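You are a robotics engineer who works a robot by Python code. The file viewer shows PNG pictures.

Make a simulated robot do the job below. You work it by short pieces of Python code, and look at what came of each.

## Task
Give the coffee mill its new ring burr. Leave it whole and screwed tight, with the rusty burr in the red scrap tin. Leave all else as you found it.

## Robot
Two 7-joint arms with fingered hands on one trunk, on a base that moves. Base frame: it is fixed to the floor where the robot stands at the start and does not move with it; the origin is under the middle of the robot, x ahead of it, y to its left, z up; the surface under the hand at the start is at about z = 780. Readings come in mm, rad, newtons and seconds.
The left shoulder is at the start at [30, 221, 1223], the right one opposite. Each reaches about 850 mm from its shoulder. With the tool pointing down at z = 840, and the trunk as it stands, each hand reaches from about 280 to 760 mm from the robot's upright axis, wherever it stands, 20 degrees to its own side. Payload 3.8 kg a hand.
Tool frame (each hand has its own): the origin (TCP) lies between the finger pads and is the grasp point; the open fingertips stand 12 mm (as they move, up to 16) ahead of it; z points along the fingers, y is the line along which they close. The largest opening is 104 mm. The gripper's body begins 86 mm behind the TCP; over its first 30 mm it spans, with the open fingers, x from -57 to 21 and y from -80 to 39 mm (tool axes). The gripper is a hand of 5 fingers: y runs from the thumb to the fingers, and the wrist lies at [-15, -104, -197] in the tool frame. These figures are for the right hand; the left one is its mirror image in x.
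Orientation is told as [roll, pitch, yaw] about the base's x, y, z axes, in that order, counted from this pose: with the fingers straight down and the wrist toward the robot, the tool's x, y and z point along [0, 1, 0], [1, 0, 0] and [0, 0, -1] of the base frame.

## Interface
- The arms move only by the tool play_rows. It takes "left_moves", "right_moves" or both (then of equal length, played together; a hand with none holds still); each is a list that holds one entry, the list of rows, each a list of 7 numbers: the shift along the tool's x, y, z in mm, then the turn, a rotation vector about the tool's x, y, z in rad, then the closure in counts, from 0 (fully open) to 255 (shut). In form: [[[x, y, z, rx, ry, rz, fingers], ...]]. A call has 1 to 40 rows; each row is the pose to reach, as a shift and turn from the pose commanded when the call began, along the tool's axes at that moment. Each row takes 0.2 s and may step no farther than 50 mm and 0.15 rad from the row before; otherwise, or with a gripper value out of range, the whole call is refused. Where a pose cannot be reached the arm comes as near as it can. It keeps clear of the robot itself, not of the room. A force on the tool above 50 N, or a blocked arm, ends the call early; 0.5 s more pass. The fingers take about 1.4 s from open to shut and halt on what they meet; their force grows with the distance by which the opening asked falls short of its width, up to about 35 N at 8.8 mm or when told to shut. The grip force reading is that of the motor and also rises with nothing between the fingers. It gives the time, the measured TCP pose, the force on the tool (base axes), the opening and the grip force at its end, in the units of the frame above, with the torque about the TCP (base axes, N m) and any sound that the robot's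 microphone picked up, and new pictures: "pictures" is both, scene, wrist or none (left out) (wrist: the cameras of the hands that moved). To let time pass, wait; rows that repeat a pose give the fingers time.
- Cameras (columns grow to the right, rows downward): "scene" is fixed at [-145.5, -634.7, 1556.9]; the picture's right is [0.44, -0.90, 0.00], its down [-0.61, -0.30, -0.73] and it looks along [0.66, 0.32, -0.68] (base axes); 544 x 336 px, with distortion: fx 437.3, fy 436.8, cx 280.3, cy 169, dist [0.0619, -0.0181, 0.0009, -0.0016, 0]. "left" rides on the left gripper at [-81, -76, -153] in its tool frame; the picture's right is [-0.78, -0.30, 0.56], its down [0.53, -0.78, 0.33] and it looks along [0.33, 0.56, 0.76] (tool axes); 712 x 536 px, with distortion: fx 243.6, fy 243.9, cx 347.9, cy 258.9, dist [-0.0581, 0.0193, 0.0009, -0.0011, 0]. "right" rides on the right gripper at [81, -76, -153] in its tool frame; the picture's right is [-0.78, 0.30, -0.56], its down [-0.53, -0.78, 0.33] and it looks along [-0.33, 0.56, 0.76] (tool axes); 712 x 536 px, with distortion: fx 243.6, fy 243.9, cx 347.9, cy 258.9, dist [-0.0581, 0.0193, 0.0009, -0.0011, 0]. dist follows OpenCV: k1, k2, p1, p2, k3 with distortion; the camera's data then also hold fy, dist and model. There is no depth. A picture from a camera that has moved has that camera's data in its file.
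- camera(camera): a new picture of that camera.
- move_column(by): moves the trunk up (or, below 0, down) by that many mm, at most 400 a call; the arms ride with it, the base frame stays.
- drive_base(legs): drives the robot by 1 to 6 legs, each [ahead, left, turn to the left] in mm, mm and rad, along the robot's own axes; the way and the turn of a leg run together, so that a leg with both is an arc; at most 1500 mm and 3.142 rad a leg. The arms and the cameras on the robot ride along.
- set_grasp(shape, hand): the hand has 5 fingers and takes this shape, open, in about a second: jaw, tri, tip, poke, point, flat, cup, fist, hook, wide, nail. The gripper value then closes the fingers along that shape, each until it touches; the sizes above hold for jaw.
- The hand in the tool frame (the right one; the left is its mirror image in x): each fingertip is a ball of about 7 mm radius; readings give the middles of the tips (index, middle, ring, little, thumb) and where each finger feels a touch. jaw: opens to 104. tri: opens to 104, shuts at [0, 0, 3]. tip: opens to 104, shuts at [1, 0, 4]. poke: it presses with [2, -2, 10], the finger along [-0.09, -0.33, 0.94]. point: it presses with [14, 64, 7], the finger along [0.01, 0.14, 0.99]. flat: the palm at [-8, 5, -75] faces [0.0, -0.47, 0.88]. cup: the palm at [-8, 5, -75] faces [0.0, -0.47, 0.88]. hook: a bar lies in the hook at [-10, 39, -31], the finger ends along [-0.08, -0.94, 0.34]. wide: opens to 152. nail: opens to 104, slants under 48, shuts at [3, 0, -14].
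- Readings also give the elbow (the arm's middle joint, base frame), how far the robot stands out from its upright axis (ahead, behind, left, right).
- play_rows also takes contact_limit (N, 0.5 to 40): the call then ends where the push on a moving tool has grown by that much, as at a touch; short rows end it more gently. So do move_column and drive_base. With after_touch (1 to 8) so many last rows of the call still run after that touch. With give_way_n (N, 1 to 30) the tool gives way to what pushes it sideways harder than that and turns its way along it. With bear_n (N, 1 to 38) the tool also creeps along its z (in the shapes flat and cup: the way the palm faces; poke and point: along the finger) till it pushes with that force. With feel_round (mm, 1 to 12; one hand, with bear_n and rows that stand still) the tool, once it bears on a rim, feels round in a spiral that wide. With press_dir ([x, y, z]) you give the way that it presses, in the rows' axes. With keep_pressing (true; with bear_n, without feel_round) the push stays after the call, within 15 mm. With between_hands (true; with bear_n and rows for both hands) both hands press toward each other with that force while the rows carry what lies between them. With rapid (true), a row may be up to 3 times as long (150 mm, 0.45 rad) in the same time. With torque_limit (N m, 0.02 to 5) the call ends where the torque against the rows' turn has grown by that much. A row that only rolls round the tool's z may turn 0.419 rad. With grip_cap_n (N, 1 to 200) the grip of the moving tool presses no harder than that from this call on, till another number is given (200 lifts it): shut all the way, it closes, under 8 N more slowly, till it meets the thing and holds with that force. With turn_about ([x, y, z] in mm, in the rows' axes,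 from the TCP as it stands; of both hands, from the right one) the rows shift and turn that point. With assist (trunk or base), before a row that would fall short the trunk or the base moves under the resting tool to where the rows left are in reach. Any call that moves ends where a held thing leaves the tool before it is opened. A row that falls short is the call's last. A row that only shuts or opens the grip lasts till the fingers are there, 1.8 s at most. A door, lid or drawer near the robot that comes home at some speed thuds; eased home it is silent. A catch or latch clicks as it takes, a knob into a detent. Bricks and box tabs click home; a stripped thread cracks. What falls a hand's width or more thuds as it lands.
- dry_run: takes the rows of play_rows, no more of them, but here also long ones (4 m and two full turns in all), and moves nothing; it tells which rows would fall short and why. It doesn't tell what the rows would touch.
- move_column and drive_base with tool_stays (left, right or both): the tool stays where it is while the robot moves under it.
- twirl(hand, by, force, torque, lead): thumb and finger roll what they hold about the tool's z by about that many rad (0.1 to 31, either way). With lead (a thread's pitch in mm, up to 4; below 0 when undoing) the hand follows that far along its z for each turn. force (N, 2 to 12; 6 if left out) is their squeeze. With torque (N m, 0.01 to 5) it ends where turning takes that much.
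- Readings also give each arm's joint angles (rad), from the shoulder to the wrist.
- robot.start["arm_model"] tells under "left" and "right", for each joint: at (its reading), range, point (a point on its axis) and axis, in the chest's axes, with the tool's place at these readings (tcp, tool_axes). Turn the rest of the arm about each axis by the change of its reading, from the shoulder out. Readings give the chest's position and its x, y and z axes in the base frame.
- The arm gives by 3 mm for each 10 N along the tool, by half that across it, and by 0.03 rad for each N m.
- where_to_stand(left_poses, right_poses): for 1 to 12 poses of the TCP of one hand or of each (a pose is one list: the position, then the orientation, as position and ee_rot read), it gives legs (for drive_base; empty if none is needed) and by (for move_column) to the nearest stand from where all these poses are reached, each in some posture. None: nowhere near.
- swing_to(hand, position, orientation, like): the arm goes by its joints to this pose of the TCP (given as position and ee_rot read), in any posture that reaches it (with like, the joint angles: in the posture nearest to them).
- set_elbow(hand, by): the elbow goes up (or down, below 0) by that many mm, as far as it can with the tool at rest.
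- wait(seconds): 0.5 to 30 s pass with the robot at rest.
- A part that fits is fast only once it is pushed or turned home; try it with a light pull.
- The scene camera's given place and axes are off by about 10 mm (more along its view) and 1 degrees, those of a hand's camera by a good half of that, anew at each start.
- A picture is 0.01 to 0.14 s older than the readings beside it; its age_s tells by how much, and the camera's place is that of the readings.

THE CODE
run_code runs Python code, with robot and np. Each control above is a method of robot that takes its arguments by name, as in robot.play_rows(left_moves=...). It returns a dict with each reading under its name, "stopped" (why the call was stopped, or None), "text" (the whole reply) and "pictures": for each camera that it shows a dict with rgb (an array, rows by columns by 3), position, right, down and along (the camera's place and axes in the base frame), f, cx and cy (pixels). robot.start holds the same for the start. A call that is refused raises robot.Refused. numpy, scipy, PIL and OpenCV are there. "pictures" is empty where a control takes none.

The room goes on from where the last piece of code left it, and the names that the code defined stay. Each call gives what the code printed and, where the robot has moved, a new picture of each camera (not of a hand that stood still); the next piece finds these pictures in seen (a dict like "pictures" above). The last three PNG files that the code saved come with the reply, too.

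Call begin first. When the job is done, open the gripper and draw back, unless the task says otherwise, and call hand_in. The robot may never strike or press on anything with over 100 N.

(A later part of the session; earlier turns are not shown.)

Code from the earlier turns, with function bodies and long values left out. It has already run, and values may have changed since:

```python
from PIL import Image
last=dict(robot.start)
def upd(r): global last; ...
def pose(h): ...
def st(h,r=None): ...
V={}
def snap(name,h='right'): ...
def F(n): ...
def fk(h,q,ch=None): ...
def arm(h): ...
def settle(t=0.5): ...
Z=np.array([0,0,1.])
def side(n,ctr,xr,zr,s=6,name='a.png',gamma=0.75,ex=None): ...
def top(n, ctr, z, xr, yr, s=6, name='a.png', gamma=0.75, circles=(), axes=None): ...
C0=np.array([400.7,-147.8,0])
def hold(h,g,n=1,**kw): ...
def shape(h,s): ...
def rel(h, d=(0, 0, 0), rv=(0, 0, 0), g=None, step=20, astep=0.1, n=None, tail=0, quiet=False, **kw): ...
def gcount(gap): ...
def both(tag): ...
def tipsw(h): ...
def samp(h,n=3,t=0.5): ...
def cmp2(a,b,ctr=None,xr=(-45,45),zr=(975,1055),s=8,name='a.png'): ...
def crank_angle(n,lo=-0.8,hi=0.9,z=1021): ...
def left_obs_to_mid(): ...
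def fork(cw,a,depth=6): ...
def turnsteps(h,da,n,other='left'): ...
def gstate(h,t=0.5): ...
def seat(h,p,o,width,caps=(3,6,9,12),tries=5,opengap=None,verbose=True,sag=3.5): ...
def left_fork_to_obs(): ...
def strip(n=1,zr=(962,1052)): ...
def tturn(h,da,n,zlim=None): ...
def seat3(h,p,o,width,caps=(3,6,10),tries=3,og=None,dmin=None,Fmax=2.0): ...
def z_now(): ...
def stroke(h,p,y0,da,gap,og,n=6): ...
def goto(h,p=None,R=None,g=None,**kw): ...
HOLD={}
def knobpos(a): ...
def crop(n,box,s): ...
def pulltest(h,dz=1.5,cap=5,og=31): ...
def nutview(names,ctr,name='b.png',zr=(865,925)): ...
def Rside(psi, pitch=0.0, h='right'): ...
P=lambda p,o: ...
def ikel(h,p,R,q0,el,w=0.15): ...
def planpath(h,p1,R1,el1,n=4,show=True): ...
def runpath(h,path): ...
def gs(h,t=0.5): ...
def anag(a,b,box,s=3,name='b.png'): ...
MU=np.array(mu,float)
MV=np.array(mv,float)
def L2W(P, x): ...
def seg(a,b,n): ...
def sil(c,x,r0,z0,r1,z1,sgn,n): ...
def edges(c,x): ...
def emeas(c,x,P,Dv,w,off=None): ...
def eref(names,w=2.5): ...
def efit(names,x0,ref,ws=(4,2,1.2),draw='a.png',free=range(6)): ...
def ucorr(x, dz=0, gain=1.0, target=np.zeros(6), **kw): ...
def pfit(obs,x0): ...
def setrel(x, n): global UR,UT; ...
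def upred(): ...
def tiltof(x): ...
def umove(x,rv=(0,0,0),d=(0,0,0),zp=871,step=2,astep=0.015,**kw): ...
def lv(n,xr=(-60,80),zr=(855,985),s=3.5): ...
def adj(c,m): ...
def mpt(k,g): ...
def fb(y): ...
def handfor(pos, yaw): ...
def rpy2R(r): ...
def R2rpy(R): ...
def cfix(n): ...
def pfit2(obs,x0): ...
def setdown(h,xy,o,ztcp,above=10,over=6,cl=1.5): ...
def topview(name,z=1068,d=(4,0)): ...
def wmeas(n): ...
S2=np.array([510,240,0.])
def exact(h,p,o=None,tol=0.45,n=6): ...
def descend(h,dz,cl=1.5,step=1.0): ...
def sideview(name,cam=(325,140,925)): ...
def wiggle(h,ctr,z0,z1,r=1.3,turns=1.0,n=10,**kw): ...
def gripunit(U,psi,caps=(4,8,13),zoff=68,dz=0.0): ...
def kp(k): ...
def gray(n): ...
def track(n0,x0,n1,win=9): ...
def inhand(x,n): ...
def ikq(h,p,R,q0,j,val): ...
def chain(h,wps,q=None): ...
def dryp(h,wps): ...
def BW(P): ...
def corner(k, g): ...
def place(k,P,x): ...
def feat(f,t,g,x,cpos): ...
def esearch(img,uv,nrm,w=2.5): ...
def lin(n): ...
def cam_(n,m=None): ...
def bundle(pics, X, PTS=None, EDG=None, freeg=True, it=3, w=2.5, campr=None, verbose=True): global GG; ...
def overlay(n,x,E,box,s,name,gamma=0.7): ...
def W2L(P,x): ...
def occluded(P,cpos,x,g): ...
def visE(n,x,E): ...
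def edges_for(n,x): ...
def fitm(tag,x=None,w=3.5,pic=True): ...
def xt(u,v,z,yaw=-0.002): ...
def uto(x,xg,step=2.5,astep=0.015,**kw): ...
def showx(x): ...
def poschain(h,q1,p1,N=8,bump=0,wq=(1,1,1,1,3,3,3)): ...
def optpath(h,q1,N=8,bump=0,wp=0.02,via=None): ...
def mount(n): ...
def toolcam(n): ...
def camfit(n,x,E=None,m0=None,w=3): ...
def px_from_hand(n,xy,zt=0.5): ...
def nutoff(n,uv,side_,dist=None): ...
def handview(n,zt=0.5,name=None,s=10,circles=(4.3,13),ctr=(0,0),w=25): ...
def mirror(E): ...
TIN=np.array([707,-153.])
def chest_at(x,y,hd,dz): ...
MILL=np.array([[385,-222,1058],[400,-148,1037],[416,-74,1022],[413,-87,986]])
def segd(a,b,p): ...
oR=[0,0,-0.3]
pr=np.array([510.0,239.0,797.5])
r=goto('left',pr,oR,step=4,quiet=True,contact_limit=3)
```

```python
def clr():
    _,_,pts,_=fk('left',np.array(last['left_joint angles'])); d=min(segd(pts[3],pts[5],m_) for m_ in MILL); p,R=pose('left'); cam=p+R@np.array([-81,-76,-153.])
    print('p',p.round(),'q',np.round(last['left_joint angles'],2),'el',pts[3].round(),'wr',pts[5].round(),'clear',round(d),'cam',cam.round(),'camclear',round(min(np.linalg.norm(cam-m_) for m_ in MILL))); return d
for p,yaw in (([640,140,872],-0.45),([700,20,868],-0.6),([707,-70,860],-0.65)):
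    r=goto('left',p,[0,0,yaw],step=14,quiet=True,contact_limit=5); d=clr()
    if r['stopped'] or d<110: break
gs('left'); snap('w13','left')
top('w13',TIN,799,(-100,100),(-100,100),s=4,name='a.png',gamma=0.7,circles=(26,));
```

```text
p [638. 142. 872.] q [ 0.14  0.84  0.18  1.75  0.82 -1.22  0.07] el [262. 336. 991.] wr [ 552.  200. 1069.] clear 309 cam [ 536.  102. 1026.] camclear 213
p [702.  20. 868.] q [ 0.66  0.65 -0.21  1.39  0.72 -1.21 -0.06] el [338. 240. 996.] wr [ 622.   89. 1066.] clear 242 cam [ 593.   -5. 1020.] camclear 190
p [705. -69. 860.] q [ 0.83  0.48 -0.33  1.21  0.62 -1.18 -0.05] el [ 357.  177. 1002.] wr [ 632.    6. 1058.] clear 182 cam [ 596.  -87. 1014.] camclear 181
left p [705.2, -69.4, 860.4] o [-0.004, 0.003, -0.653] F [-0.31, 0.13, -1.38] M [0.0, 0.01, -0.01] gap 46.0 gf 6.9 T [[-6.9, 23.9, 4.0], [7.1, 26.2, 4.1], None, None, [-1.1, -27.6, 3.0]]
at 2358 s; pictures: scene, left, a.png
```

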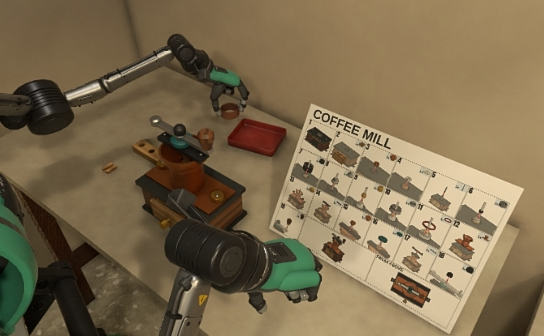

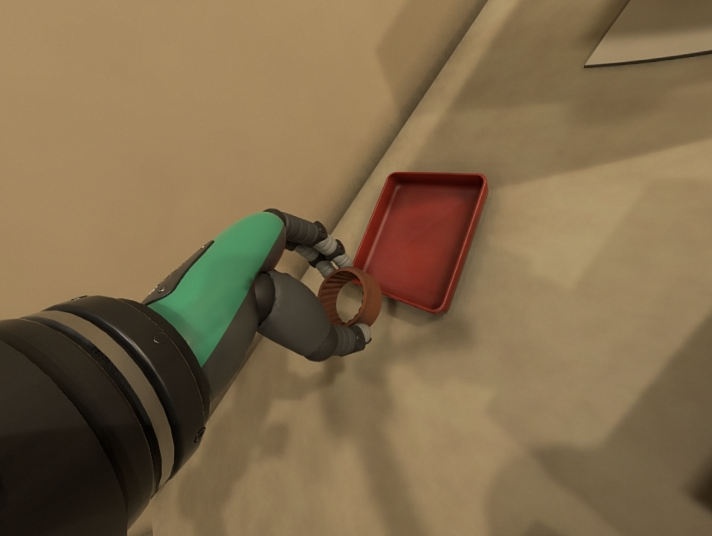

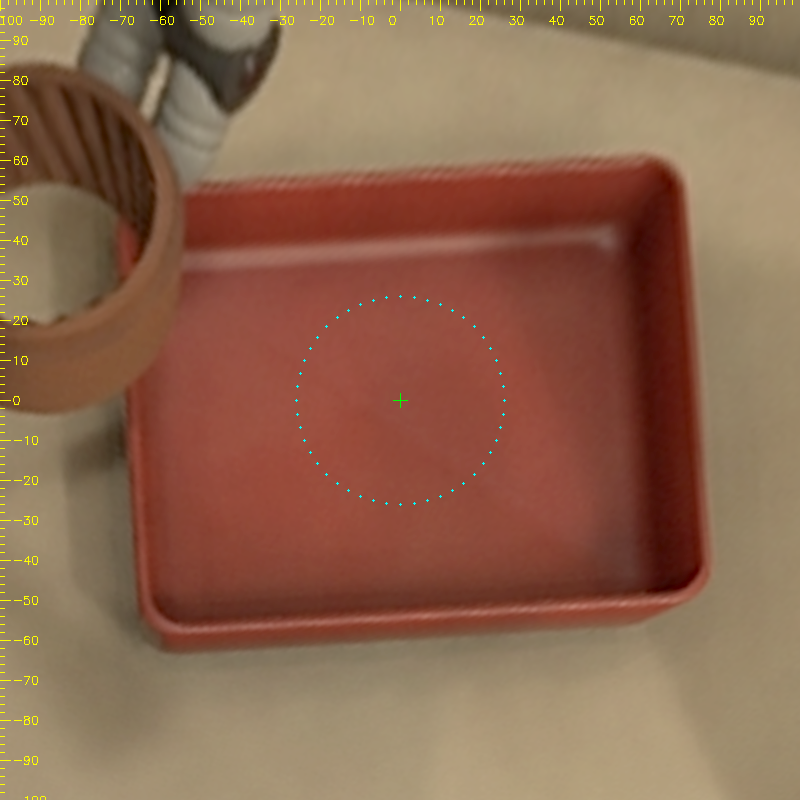

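```python
r=goto('left',[707,-150,850],[0,0,-0.7],step=10,quiet=True,contact_limit=4); d=clr()
if not r['stopped'] and d>100:
    r=goto('left',[707,-150,808],[0,0,-0.7],step=5,quiet=True,contact_limit=2.5); clr(); gs('left'); snap('w14','left')
    if not r['stopped']:
        r=rel('left',-Z*13,step=0.8,quiet=True,contact_limit=1.5); print(r['stopped']); gs('left'); snap('w15','left')
```

```text
p [ 706. -151.  850.] q [ 0.97  0.3  -0.42  0.97  0.55 -1.08 -0.05] el [ 366.  115. 1019.] wr [ 635.  -72. 1045.] clear 127 cam [ 595. -163. 1002.] camclear 198
p [ 708. -151.  809.] q [ 0.96  0.27 -0.43  0.84  0.55 -0.98 -0.11] el [ 362.  106. 1016.] wr [ 638.  -73. 1005.] clear 122 cam [ 598. -164.  962.] camclear 202
left p [708.1, -150.9, 808.7] o [0.002, 0.006, -0.708] F [0.17, -0.28, -0.84] M [0.0, -0.01, 0.0] gap 46.2 gf 7.2 T [[-7.0, 24.0, 4.2], [6.3, 27.1, 4.1], None, None, [-1.0, -27.6, 2.8]]
stopped in row 13 (left hand): the force on the tool changed by as much as was asked; the commanded pose now lies on the row's line, as far along as the tool got
left p [706.8, -149.3, 801.1] o [0.002, 0.006, -0.708] F [-0.27, -0.41, -0.88] M [-0.01, -0.05, -0.01] gap 46.8 gf 6.8 T [[-7.0, 24.1, 4.1], [7.5, 24.9, 4.7], None, None, [0.4, -28.2, 2.4]]
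at 2368 s; pictures: scene, left
```

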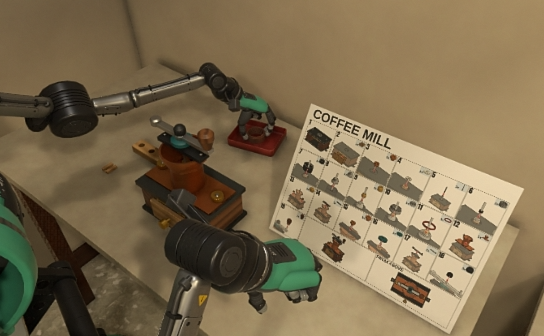

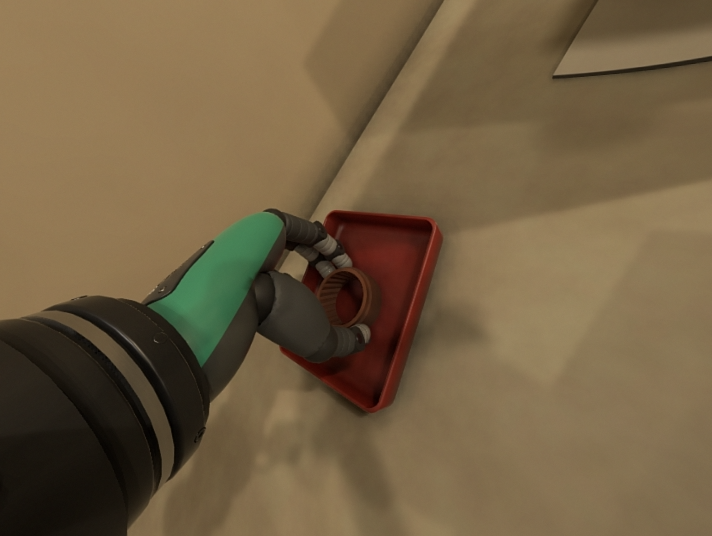

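```python
rel('left',-Z*0.8,quiet=True); gs('left')
HOLD['left']=False; hold('left',gcount(62),grip_cap_n=200); gs('left')
r=rel('left',Z*55,step=6,quiet=True,contact_limit=3); print(r['stopped']); clr()
goto('left',[700,-60,875],[0,0,-0.65],step=14,quiet=True,contact_limit=5); clr(); settle(); snap('w16','left')
top('w16',TIN,799,(-100,100),(-100,100),s=4,name='a.png',gamma=0.7);
```

```text
left p [706.9, -149.4, 800.9] o [0.002, 0.004, -0.708] F [-0.21, -0.09, 0.45] M [0.0, -0.04, -0.02] gap 47.1 gf 7.1 T [[-7.8, 23.9, 3.9], [7.7, 24.7, 4.1], None, None, [-0.7, -27.5, 3.9]]
left p [708.8, -148.5, 800.8] o [0.002, 0.004, -0.708] F [-1.06, 0.36, 0.62] M [-0.02, -0.02, 0.0] gap 61.4 gf 0.1 T [None, [12.6, 54.9, -4.9], None, None, None]
None
p [ 708. -149.  856.] q [ 0.99  0.3  -0.42  0.96  0.55 -1.1  -0.07] el [ 368.  113. 1023.] wr [ 638.  -72. 1053.] clear 128 cam [ 599. -161. 1009.] camclear 201
p [699. -61. 874.] q [ 0.8   0.5  -0.3   1.29  0.61 -1.22 -0.03] el [353. 186. 999.] wr [ 624.   13. 1071.] clear 186 cam [ 589.  -80. 1026.] camclear 174
at 2378 s; pictures: scene, left, a.png
```

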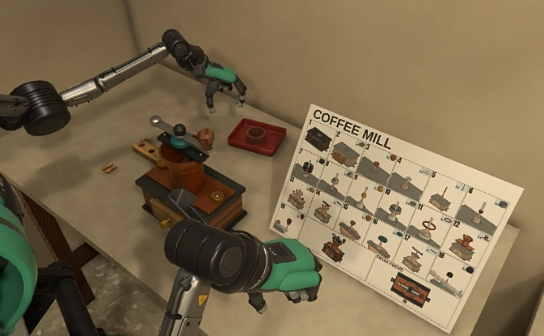

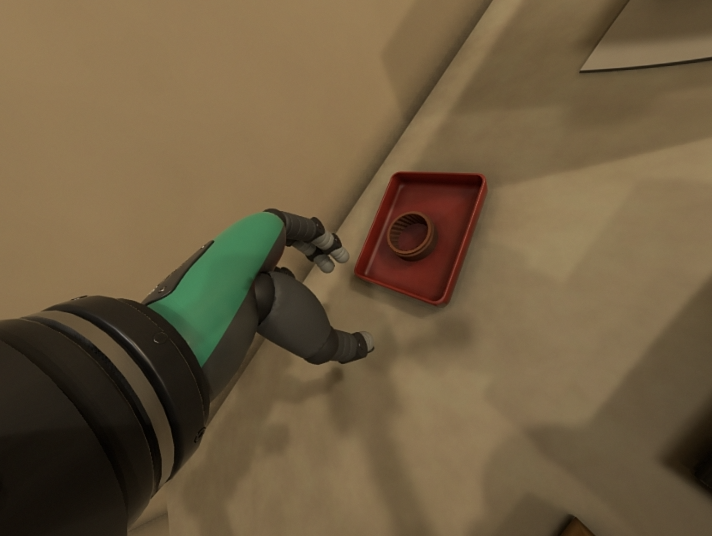

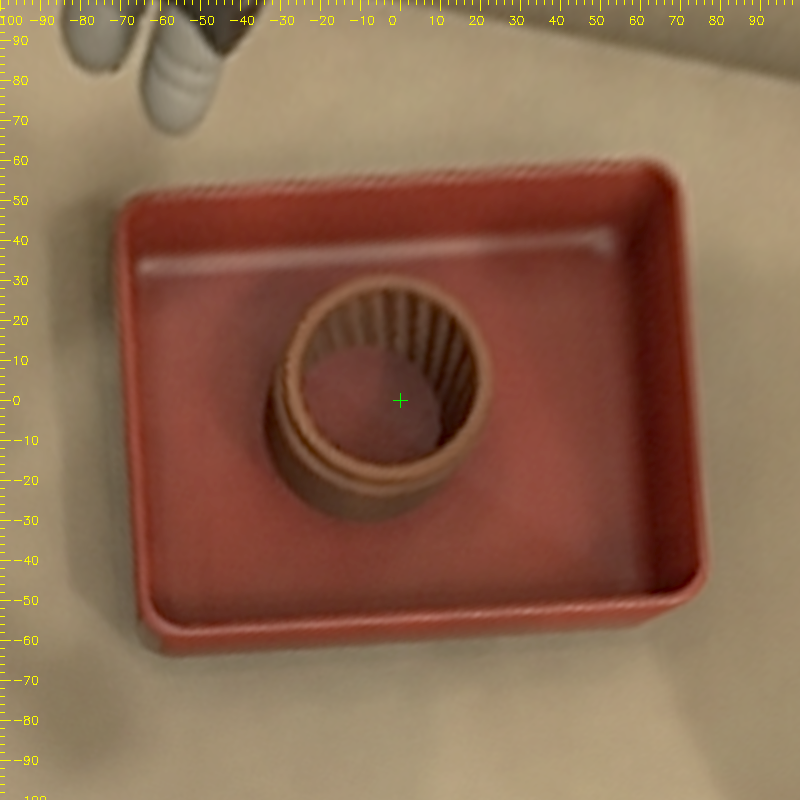

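```python
goto('left',[660,100,920],[0,0,-0.5],step=20,quiet=True,contact_limit=5); clr()
goto('left',[540,160,960],[0,0,-0.5],step=20,quiet=True); clr()
r=upd(robot.move_column(by=110)); print(r['stopped']); st('left'); st('right')
r=upd(robot.drive_base(legs=[[0,0,0.498],[-64,12,0]],contact_limit=10)); print(r['stopped'],[l for l in r['text'].split('\n') if l.startswith(('trunk','robot','stands','chest','sound'))])
st('left'); st('right'); arm('left'); arm('right')
sc=robot.camera(camera='scene')['pictures']['scene']
a=np.asarray(robot.start['pictures']['scene']['rgb']).astype(np.uint8); b=np.asarray(sc['rgb']).astype(np.uint8)
Image.fromarray(np.vstack([a,b])).resize((1088,1344),Image.BICUBIC).save('a.png')
print(V['al']['tp'],R2rpy(V['al']['tR']))
```

```text
p [661. 100. 919.] q [ 0.39  0.81  0.07  1.71  0.8  -1.35  0.05] el [301. 306. 998.] wr [ 573.  164. 1116.] clear 294 cam [ 554.   66. 1072.] camclear 203
p [539. 161. 962.] q [-0.1   0.77  0.59  2.2   0.93 -1.55  0.08] el [212. 357. 982.] wr [ 455.  223. 1159.] clear 329 cam [ 434.  126. 1115.] camclear 221
None
left pos [ 539.1  160.4 1070.2] rot [-0.001, 0.004, -0.501] F [-0.5, 0.2, 0.2] M [0.02, 0.0, -0.03] gap 62.4 gf 0.1 stop: None
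right pos [ 161.5 -484.9 1120.1] rot [-0.001, 0.001, -0.492] F [0.5, 0.1, 0.7] M [-0.01, -0.02, -0.01] gap 44.6 gf 0.0 stop: None
None ['trunk travel left (down, up): [-367.0, 89.0]', 'robot x, y, heading: [-78.0, -2.7, 0.004]', 'stands out: [475.0, 360.0, 506.0, 529.0]', 'chest position: [-102.3, -3.1, 1297.3]', 'chest axes: [[0.9997, 0.0033, -0.0234], [-0.0033, 1.0, 0.0], [0.0234, 0.0001, 0.9997]]']
left pos [ 324.1  414.9 1072. ] rot [0.0, 0.004, -0.003] F [-0.4, -1.0, -0.3] M [-0.01, 0.0, 0.03] gap 62.4 gf 0.1 stop: None
right pos [ 301.1 -333.  1120.6] rot [-0.001, 0.0, 0.002] F [-0.1, 0.5, -1.0] M [0.0, 0.02, -0.03] gap 44.6 gf 0.0 stop: None
left q [-0.096, 0.787, 0.497, 2.124, 0.899, -1.531, 0.08] elbow [-62.1, 433.6, 1100.7]
right q [-0.012, 0.869, 0.386, 2.384, 0.913, -1.688, 0.4] elbow [-40.3, -454.7, 1112.7]
[ 370.4  -29.2 1037.3] [-0.001 -1.048 -0.844]
at 2396 s; pictures: scene, right, left, a.png
```

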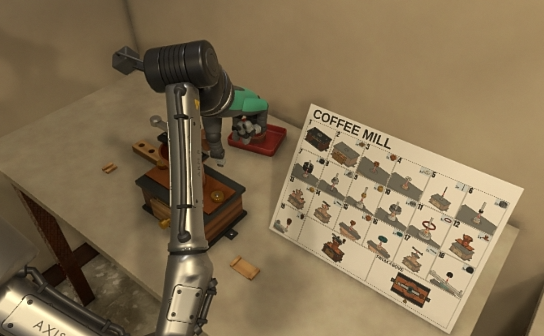

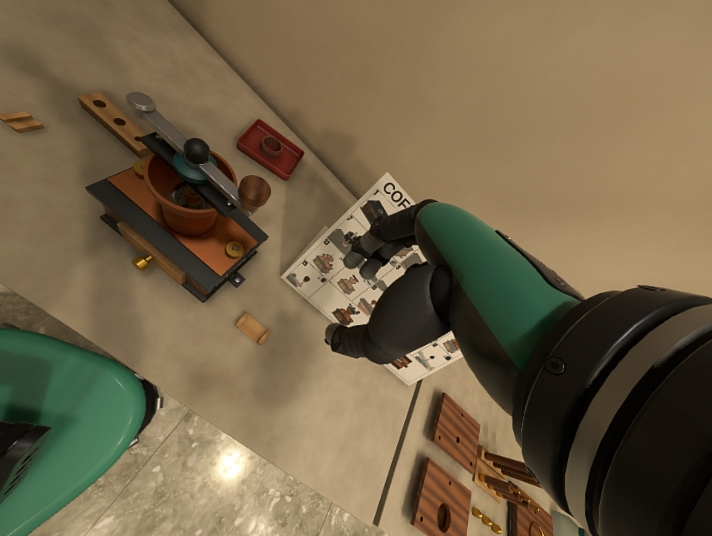

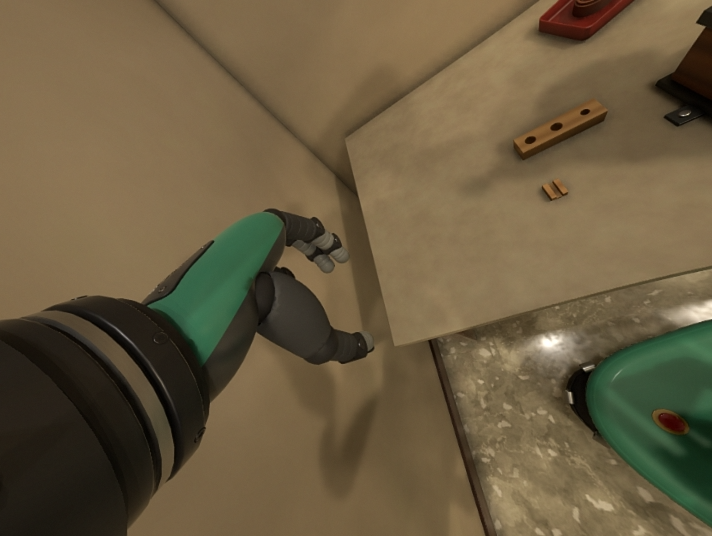

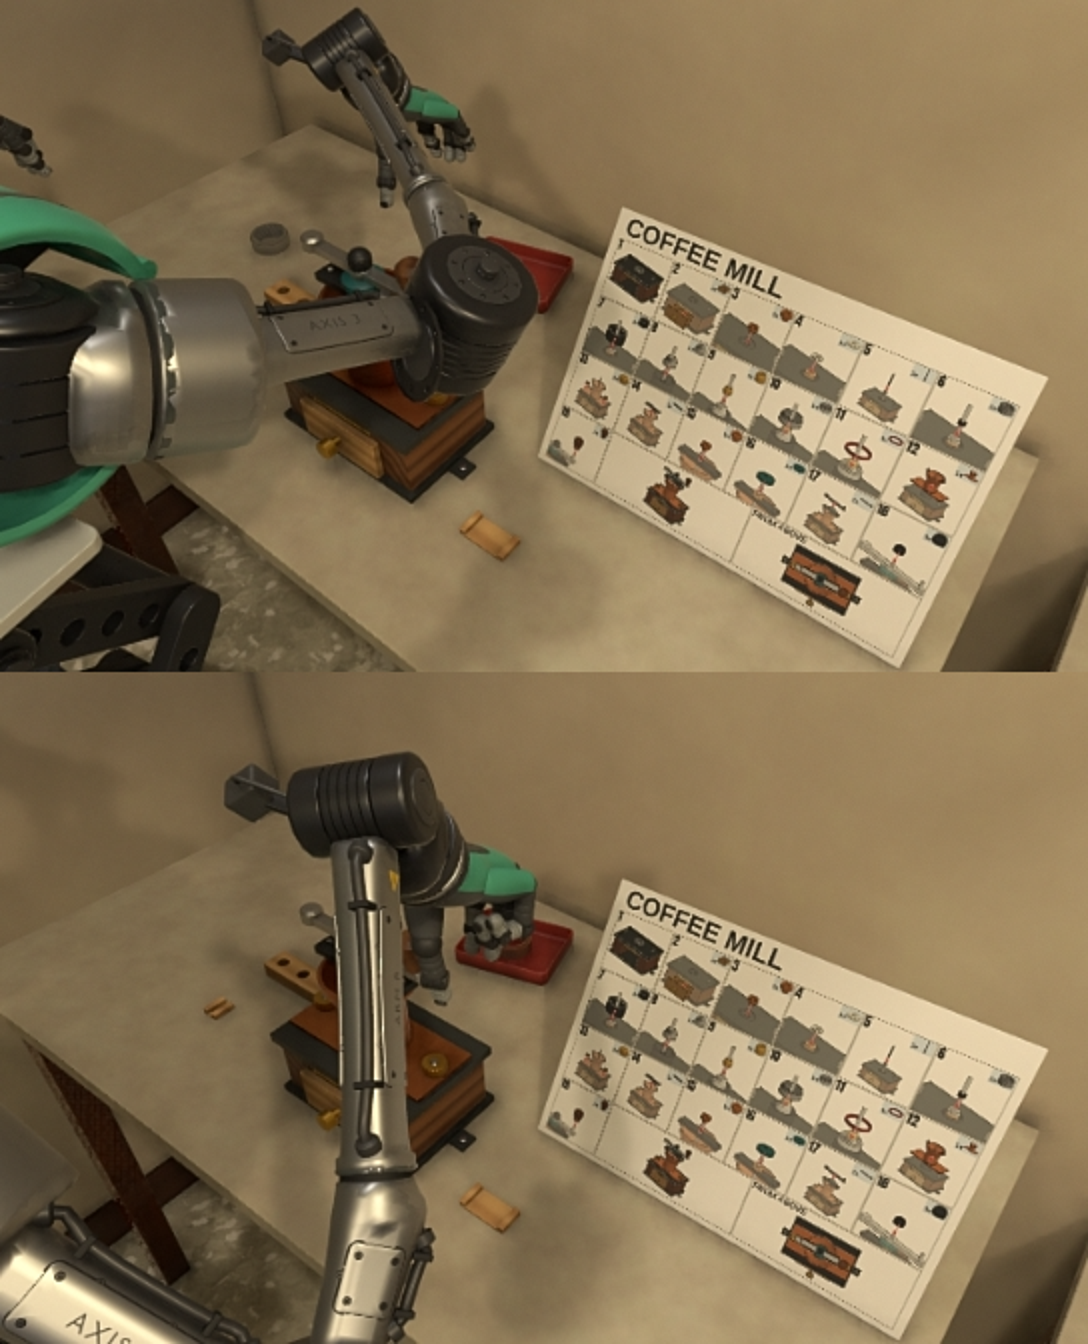

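```python
hold('left',gcount(8))
oA=[0,-1.048,-0.844]
print(dryp('left',[([400,250,1060],rpy2R([0,-0.4,-0.4])),([400,90,1045],rpy2R(oA)),([368,-22,1037],rpy2R(oA))]))
goto('left',[400,250,1060],[0,-0.4,-0.4],step=25,quiet=True); goto('left',[400,90,1045],oA,step=20,quiet=True); arm('left')
goto('left',[368,-22,1037],oA,step=10,quiet=True,contact_limit=3); settle(); snap('fin1','left'); st('left')
Image.fromarray(np.hstack([side(k,C0,(-70,70),(955,1065),s=6,name=None,gamma=0.55) for k in ['al','fin1']])).save('a.png')
Image.fromarray(np.hstack([side(k,C0,(-20,20),(1008,1042),s=16,name=None,gamma=0.45) for k in ['al','fin1']])).save('b.png')
goto('left',[390,40,1030],oA,step=15,quiet=True); goto('left',[400,40,900],oA,step=15,quiet=True,contact_limit=3); settle(); snap('fin2','left'); st('left'); arm('left')
Image.fromarray(np.hstack([side('fin2',BW([0,s_*85.1,0]),(-30,30),(860,905),s=12,name=None,gamma=0.55) for s_ in (1,-1)])).save('c.png')
```

```text
every row is in reach
True
left q [-0.082, 0.269, -0.023, 1.901, 1.803, -0.737, -1.401] elbow [-65.2, 296.0, 1011.0]
left pos [ 367.5  -21.4 1037.8] rot [0.006, -1.043, -0.845] F [0.6, 0.5, -0.3] M [0.01, 0.02, 0.0] gap 8.0 gf 0.0 stop: None
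left pos [400.4  40.  899.2] rot [0.001, -1.051, -0.844] F [0.4, -0.4, 0.3] M [0.0, -0.05, 0.0] gap 8.0 gf 0.0 stop: None
left q [-0.017, 0.199, -0.218, 1.431, 2.208, -0.74, -2.051] elbow [-47.4, 268.6, 1007.2]
at 2415 s; pictures: scene, left, a.png, b.png, c.png
```

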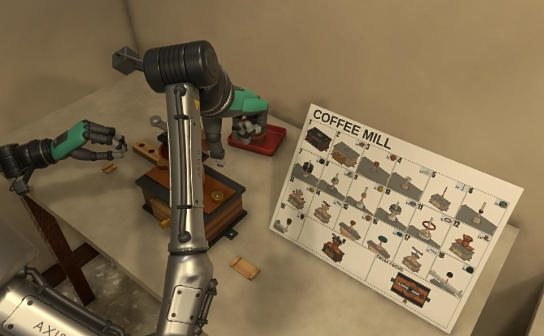

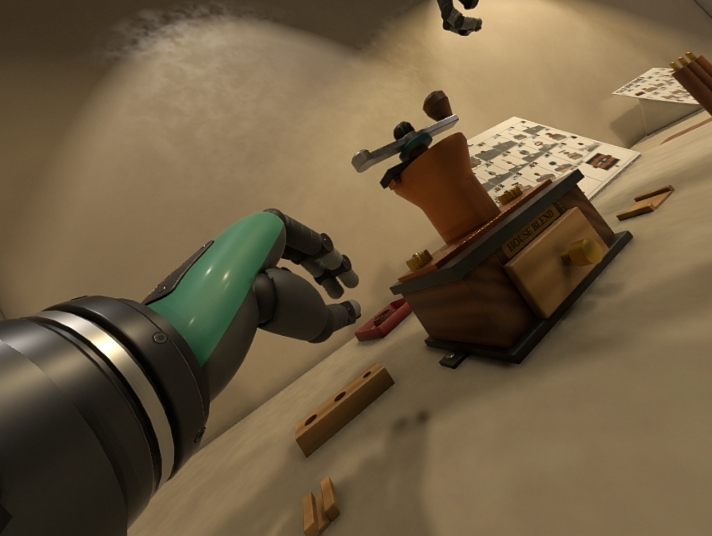

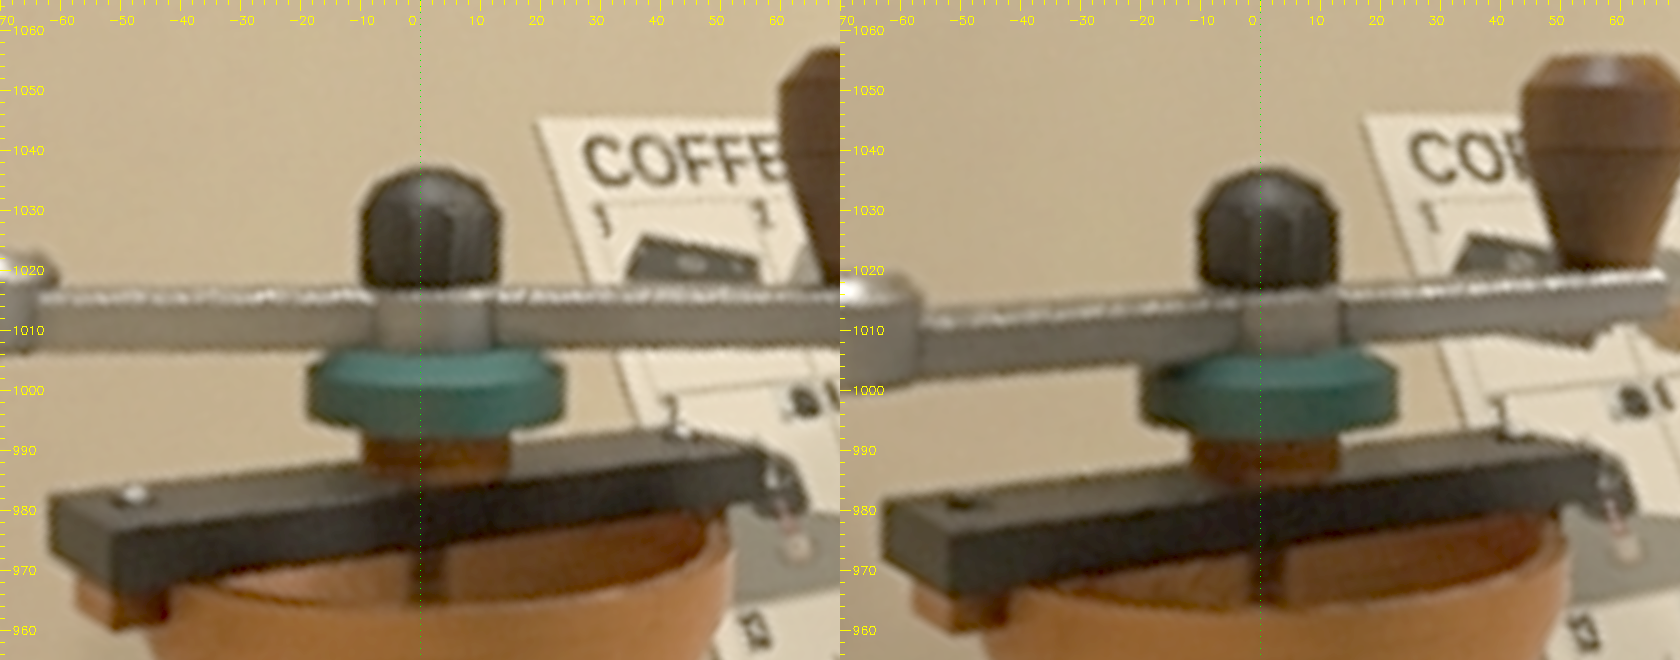

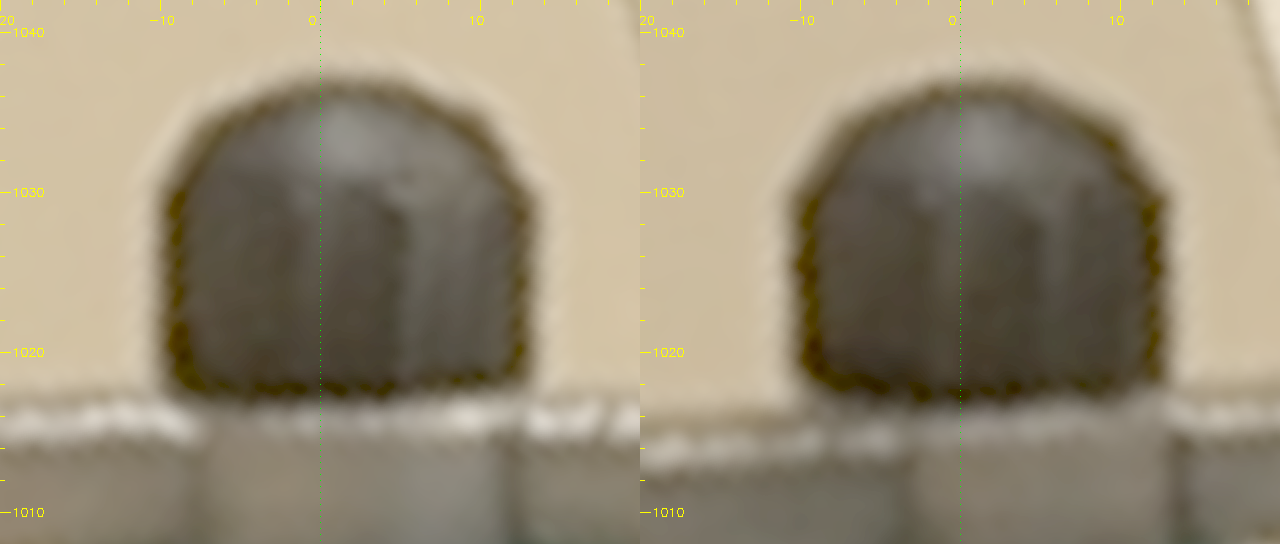

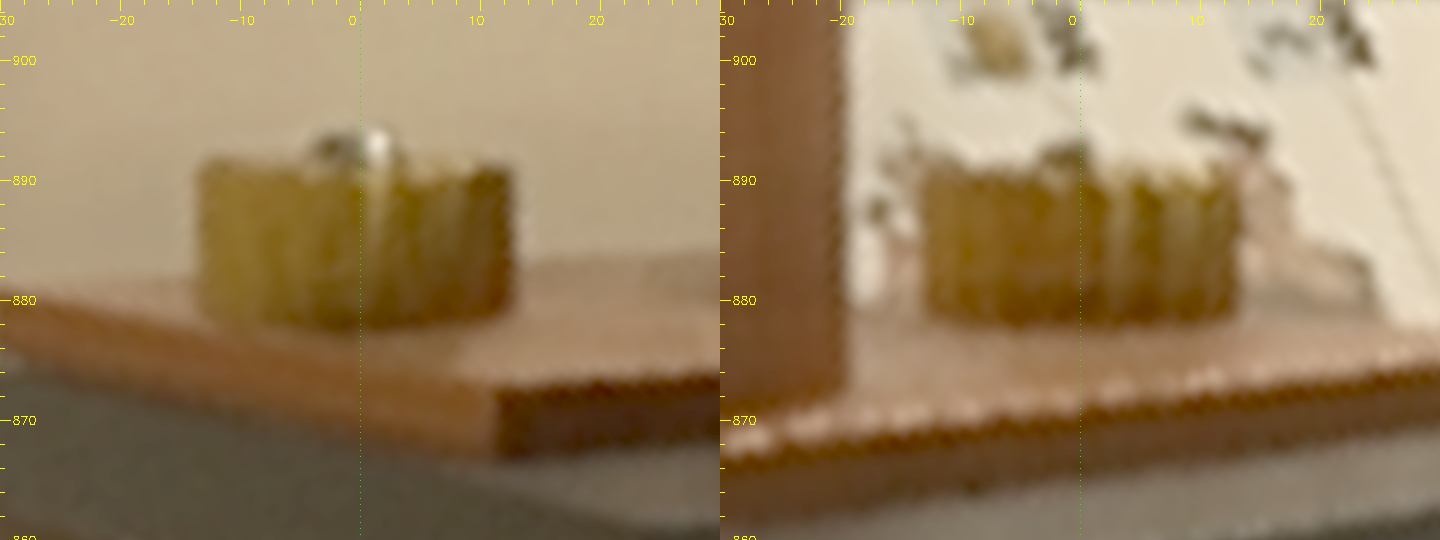

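```python
for k in ['o1','l4','pre']: print(k,V[k]['tp'],R2rpy(V[k]['tR']))
goto('left',[440,50,990],oA,step=15,quiet=True)
c=V['o1']; goto('left',c['tp']+np.array([0,25,10]),c['tR'],step=15,quiet=True,contact_limit=3); goto('left',c['tp'],c['tR'],step=6,quiet=True,contact_limit=3); settle(); snap('fin3','left'); st('left'); arm('left')
Image.fromarray(np.hstack([side(k,C0,(-20,20),(1003,1042),s=16,name=None,gamma=0.4) for k in ['o1','fin3']])).save('b.png')
Image.fromarray(np.hstack([side(k,C0,(-70,70),(955,1065),s=5,name=None,gamma=0.55) for k in ['o1','fin3']])).save('a.png')
```

```text
o1 [ 505.   -12.7 1011.1] [-0.011 -0.899 -0.842]
l4 [421.   48.4 929.6] [-0.005 -0.201 -0.398]
pre [491.9 -53.9 985.1] [-0.001 -0.896 -0.846]
left pos [ 504.8  -11.4 1010.7] rot [-0.003, -0.898, -0.845] F [-1.0, 0.1, -0.5] M [-0.01, -0.01, -0.03] gap 8.0 gf 0.0 stop: None
left q [0.482, 0.407, -0.651, 1.47, 1.909, -0.319, -1.319] elbow [79.6, 323.7, 1057.6]
at 2423 s; pictures: scene, left, b.png, a.png
```

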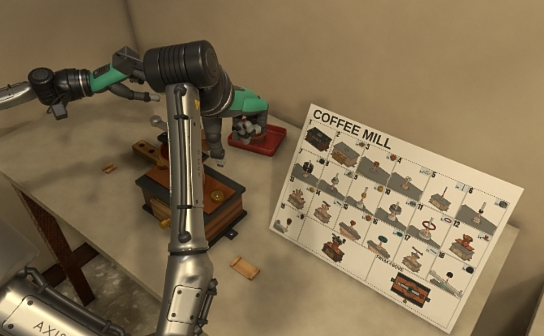

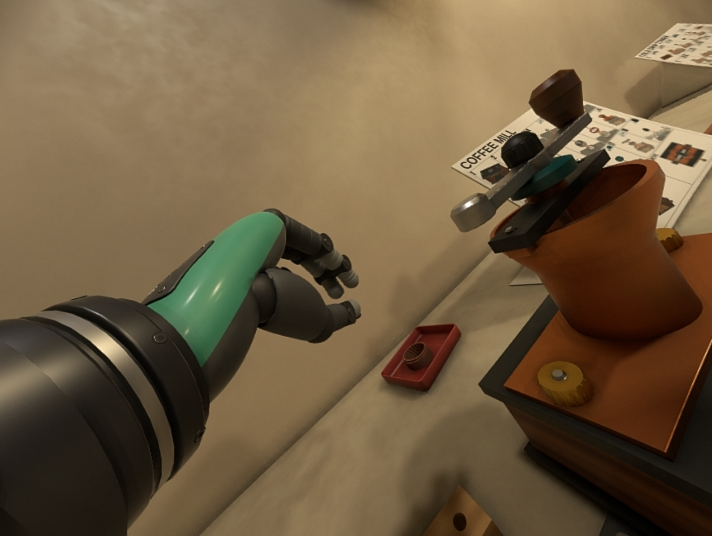

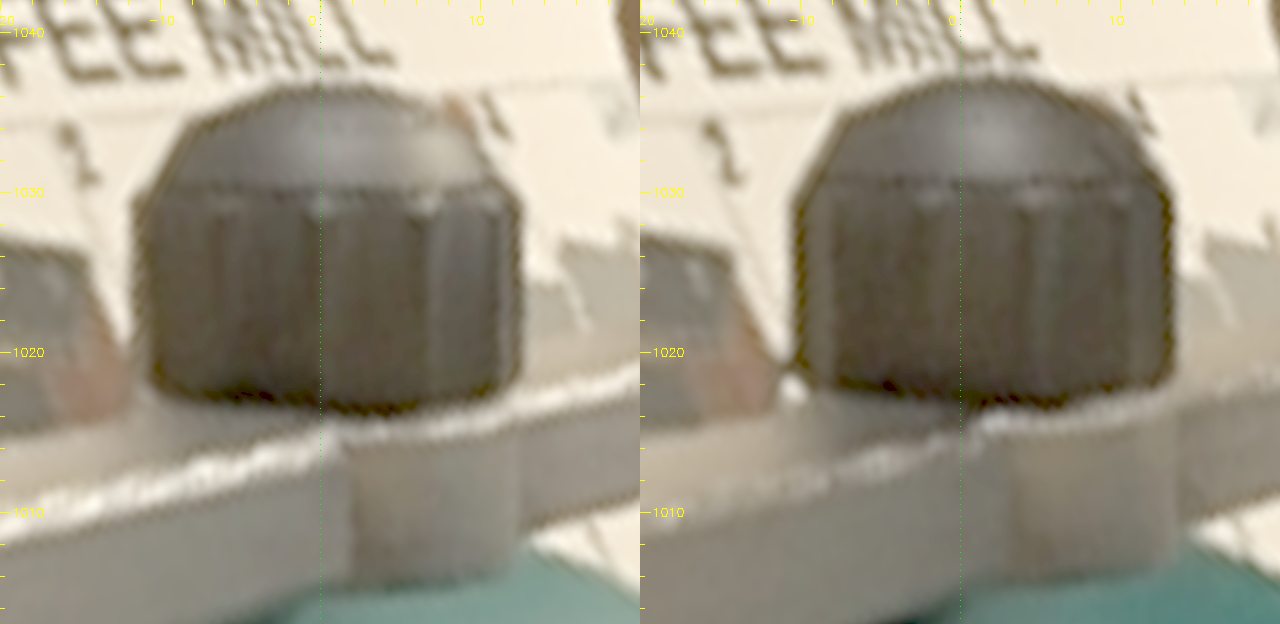

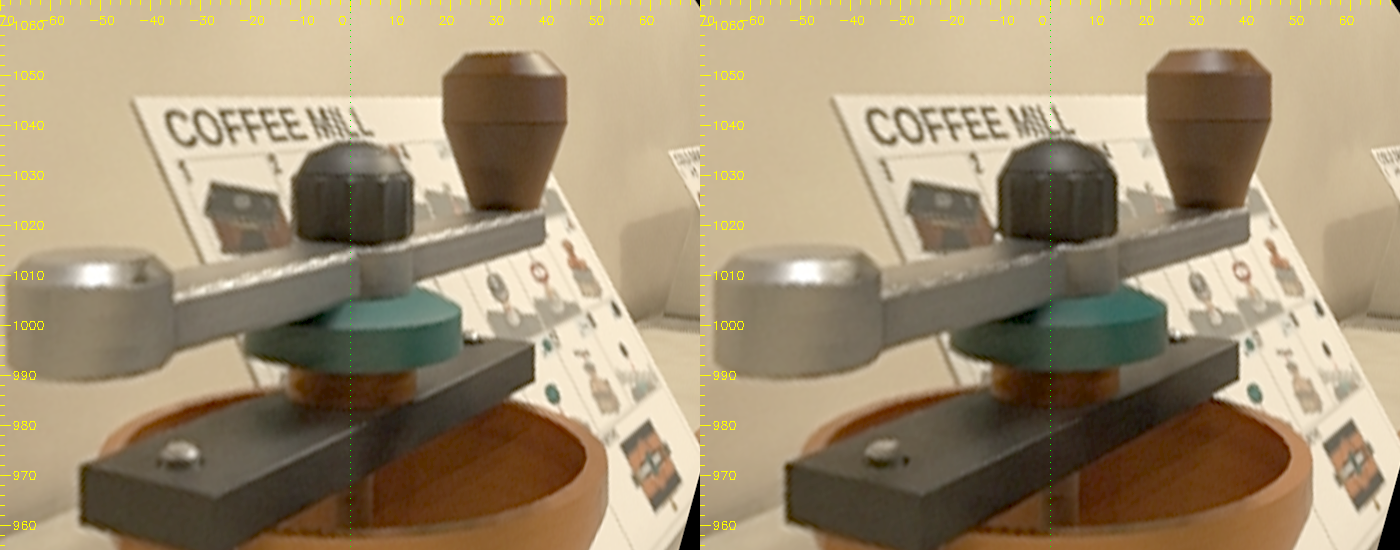

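```python
for k in ['prer','t2','b0r','b2r']: print(k,V[k]['tp'],R2rpy(V[k]['tR']),V[k]['tips'][0],V[k]['tips'][4])
oB=[0,-0.9,-1.25]; RB=rpy2R(oB); tipI=np.array(last['left_fingertips'][0]); print(last['left_fingertips'])
pB=BW([27,75,1012])-RB@tipI; print(pB)
print(dryp('left',[(pB+MU*25+MV*40+Z*5,RB),(pB+MU*10,RB),(pB-MU*12,RB)]))
goto('left',pB+MU*25+MV*40+Z*5,RB,step=15,quiet=True,contact_limit=3); goto('left',pB+MU*10,RB,step=8,quiet=True,contact_limit=3); gs('left'); arm('left')
shape('right','tip'); hold('right',gcount(38),grip_cap_n=200)
oC=[0,0,0.0]
goto('right',[400.7,-150,1110],oC,step=15,quiet=True,contact_limit=3); arm('right'); settle(); both('cp0')
print(tipsw('left').round(1))
top('cp0r',C0,1014,(-130,100),(-70,90),s=5,name='a.png',gamma=0.7,circles=(12,75));
```

```text
prer [ 403.3 -145.6 1046.4] [0.003 0.002 0.051] [-0.9, 24.4, 3.5] [-0.5, -26.1, 3.4]
t2 [ 399.  -149.1 1029.3] [ 0.002  0.002 -0.149] [9.5, 14.7, 4.0] [0.1, -17.3, 3.1]
b0r [ 401.2 -146.4 1027.8] [-0.001  0.     0.299] [0.2, 14.8, 3.5] [-0.2, -16.4, 1.9]
b2r [ 400.3 -146.8 1032.2] [-0.001  0.     0.299] [0.2, 14.8, 3.5] [-0.2, -16.4, 1.9]
[[-8.9, 10.6, 4.1], [8.5, 10.6, 4.2], [24.8, -6.9, -55.5], [36.6, -8.0, -61.1], [-0.3, -11.8, 3.0]]
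[ 447.554  -67.635 1006.245]
every row is in reach
True
left p [459.8, -69.4, 1005.9] o [0.003, -0.901, -1.255] F [-0.31, -0.26, -0.14] M [0.01, -0.01, -0.01] gap 8.0 gf 0.1 T []
left q [0.574, 0.284, -0.648, 1.272, 2.047, -0.768, -1.518] elbow [104.5, 282.7, 1064.7]
right q [0.717, 0.567, -0.539, 2.1, 0.52, -1.798, 0.723] elbow [122.9, -367.4, 1116.6]
[[ 454.5  -81.4 1011.5]
 [ 471.1  -76.  1011.5]
 [ 468.5  -16.2 1034.9]
 [ 478.1   -7.7 1037.5]
 [ 458.1  -64.7  994.7]]
at 2439 s; pictures: scene, right, left, a.png
```

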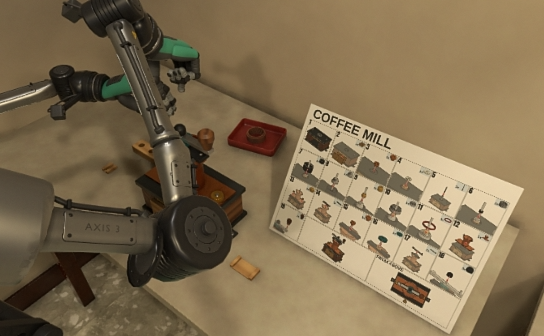

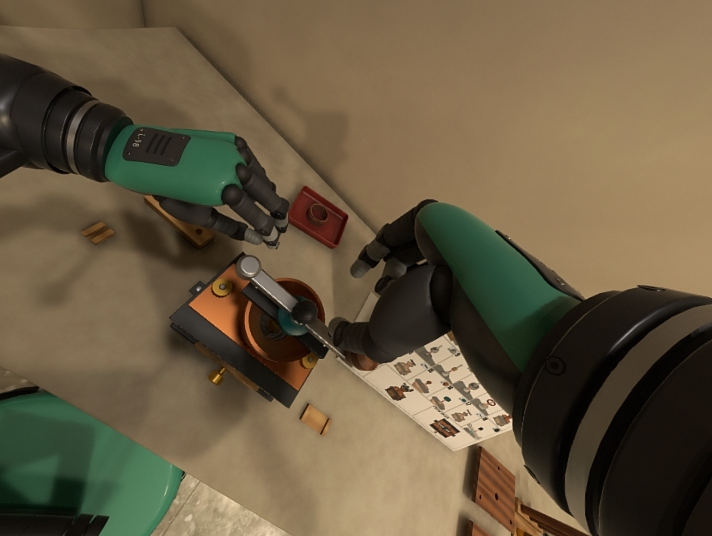

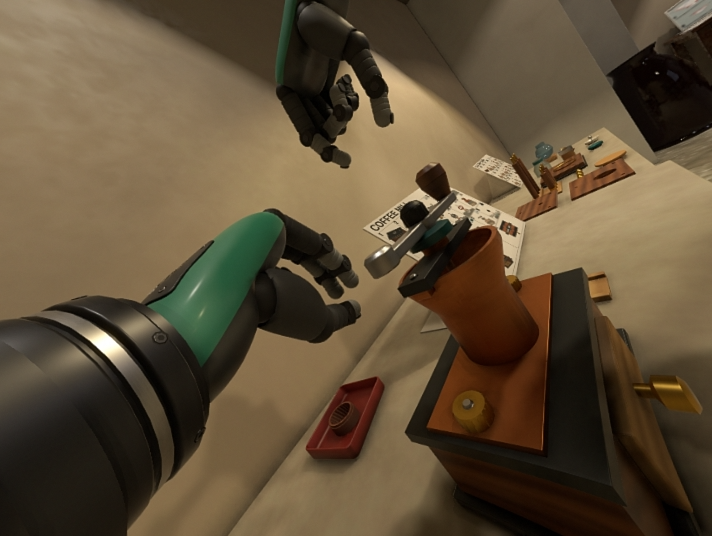

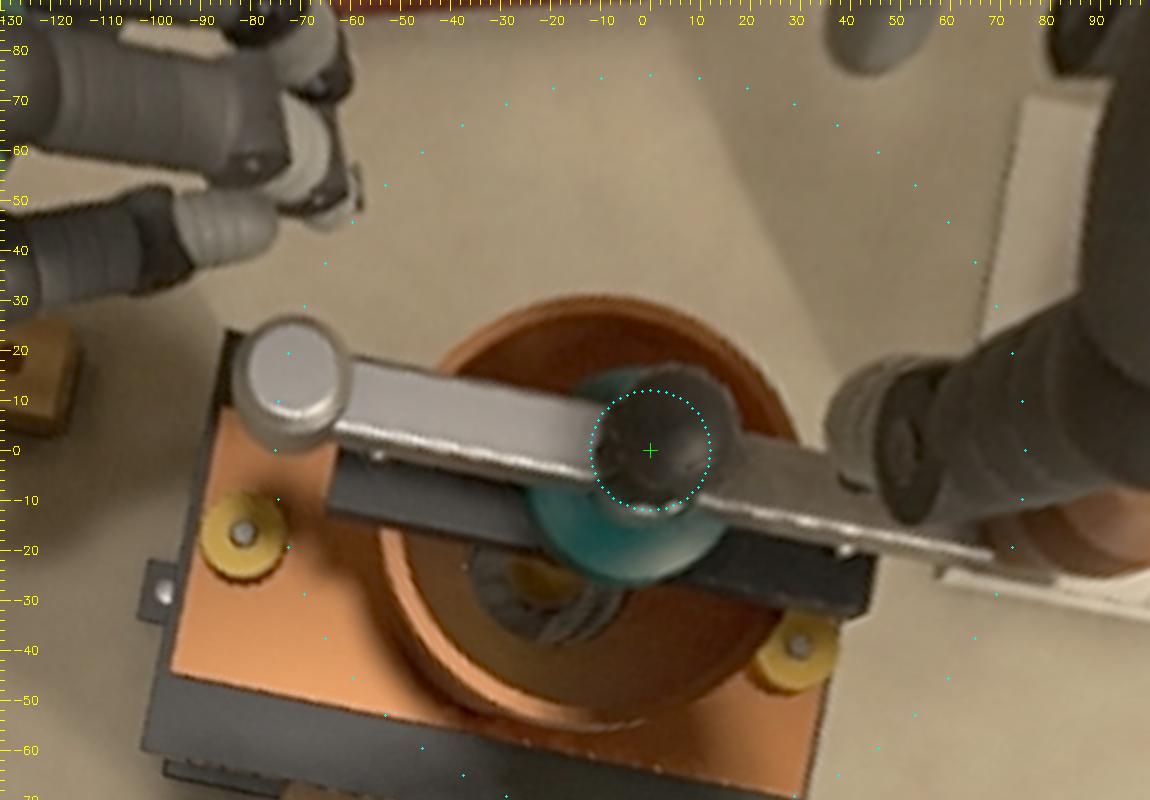

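```python
r=rel('left',-MU*24-MV*1,step=3,quiet=True,contact_limit=2); print(r['stopped']); gs('left')
pc=np.array([400.9,-146.8,1027.0])
goto('right',pc+Z*25,oC,step=10,quiet=True,contact_limit=3)
r=goto('right',pc,oC,step=3,quiet=True,contact_limit=2); gs('right'); gs('left'); arm('right'); hold('right',gcount(30)); settle(); both('cp1')
Image.fromarray(np.hstack([handview(n,ctr=(0,6),s=8,w=30,circles=(12,)) for n in ['b0r','cp1r']])).save('a.png')
side('cp1l',C0,(-55,45),(985,1060),s=10,name='b.png',gamma=0.5)
top('cp1r',C0,1014,(-130,100),(-70,90),s=4,name='c.png',gamma=0.7,circles=(12,75));
```

```text
None
left p [434.0, -65.4, 1005.4] o [0.003, -0.902, -1.254] F [-0.26, -0.36, 0.0] M [-0.02, 0.0, -0.02] gap 8.0 gf 0.0 T []
right p [400.2, -146.0, 1028.1] o [-0.003, -0.001, -0.003] F [-0.48, 0.61, 0.05] M [0.04, 0.0, 0.0] gap 39.0 gf 0.2 T []
left p [434.0, -65.4, 1005.4] o [0.003, -0.902, -1.254] F [0.1, -0.13, 0.57] M [0.02, 0.0, 0.02] gap 8.0 gf 0.1 T []
right q [0.543, 0.602, -0.597, 2.068, 0.4, -1.597, 0.75] elbow [84.4, -378.5, 1092.4]
at 2449 s; pictures: scene, right, left, a.png, b.png, c.png
```

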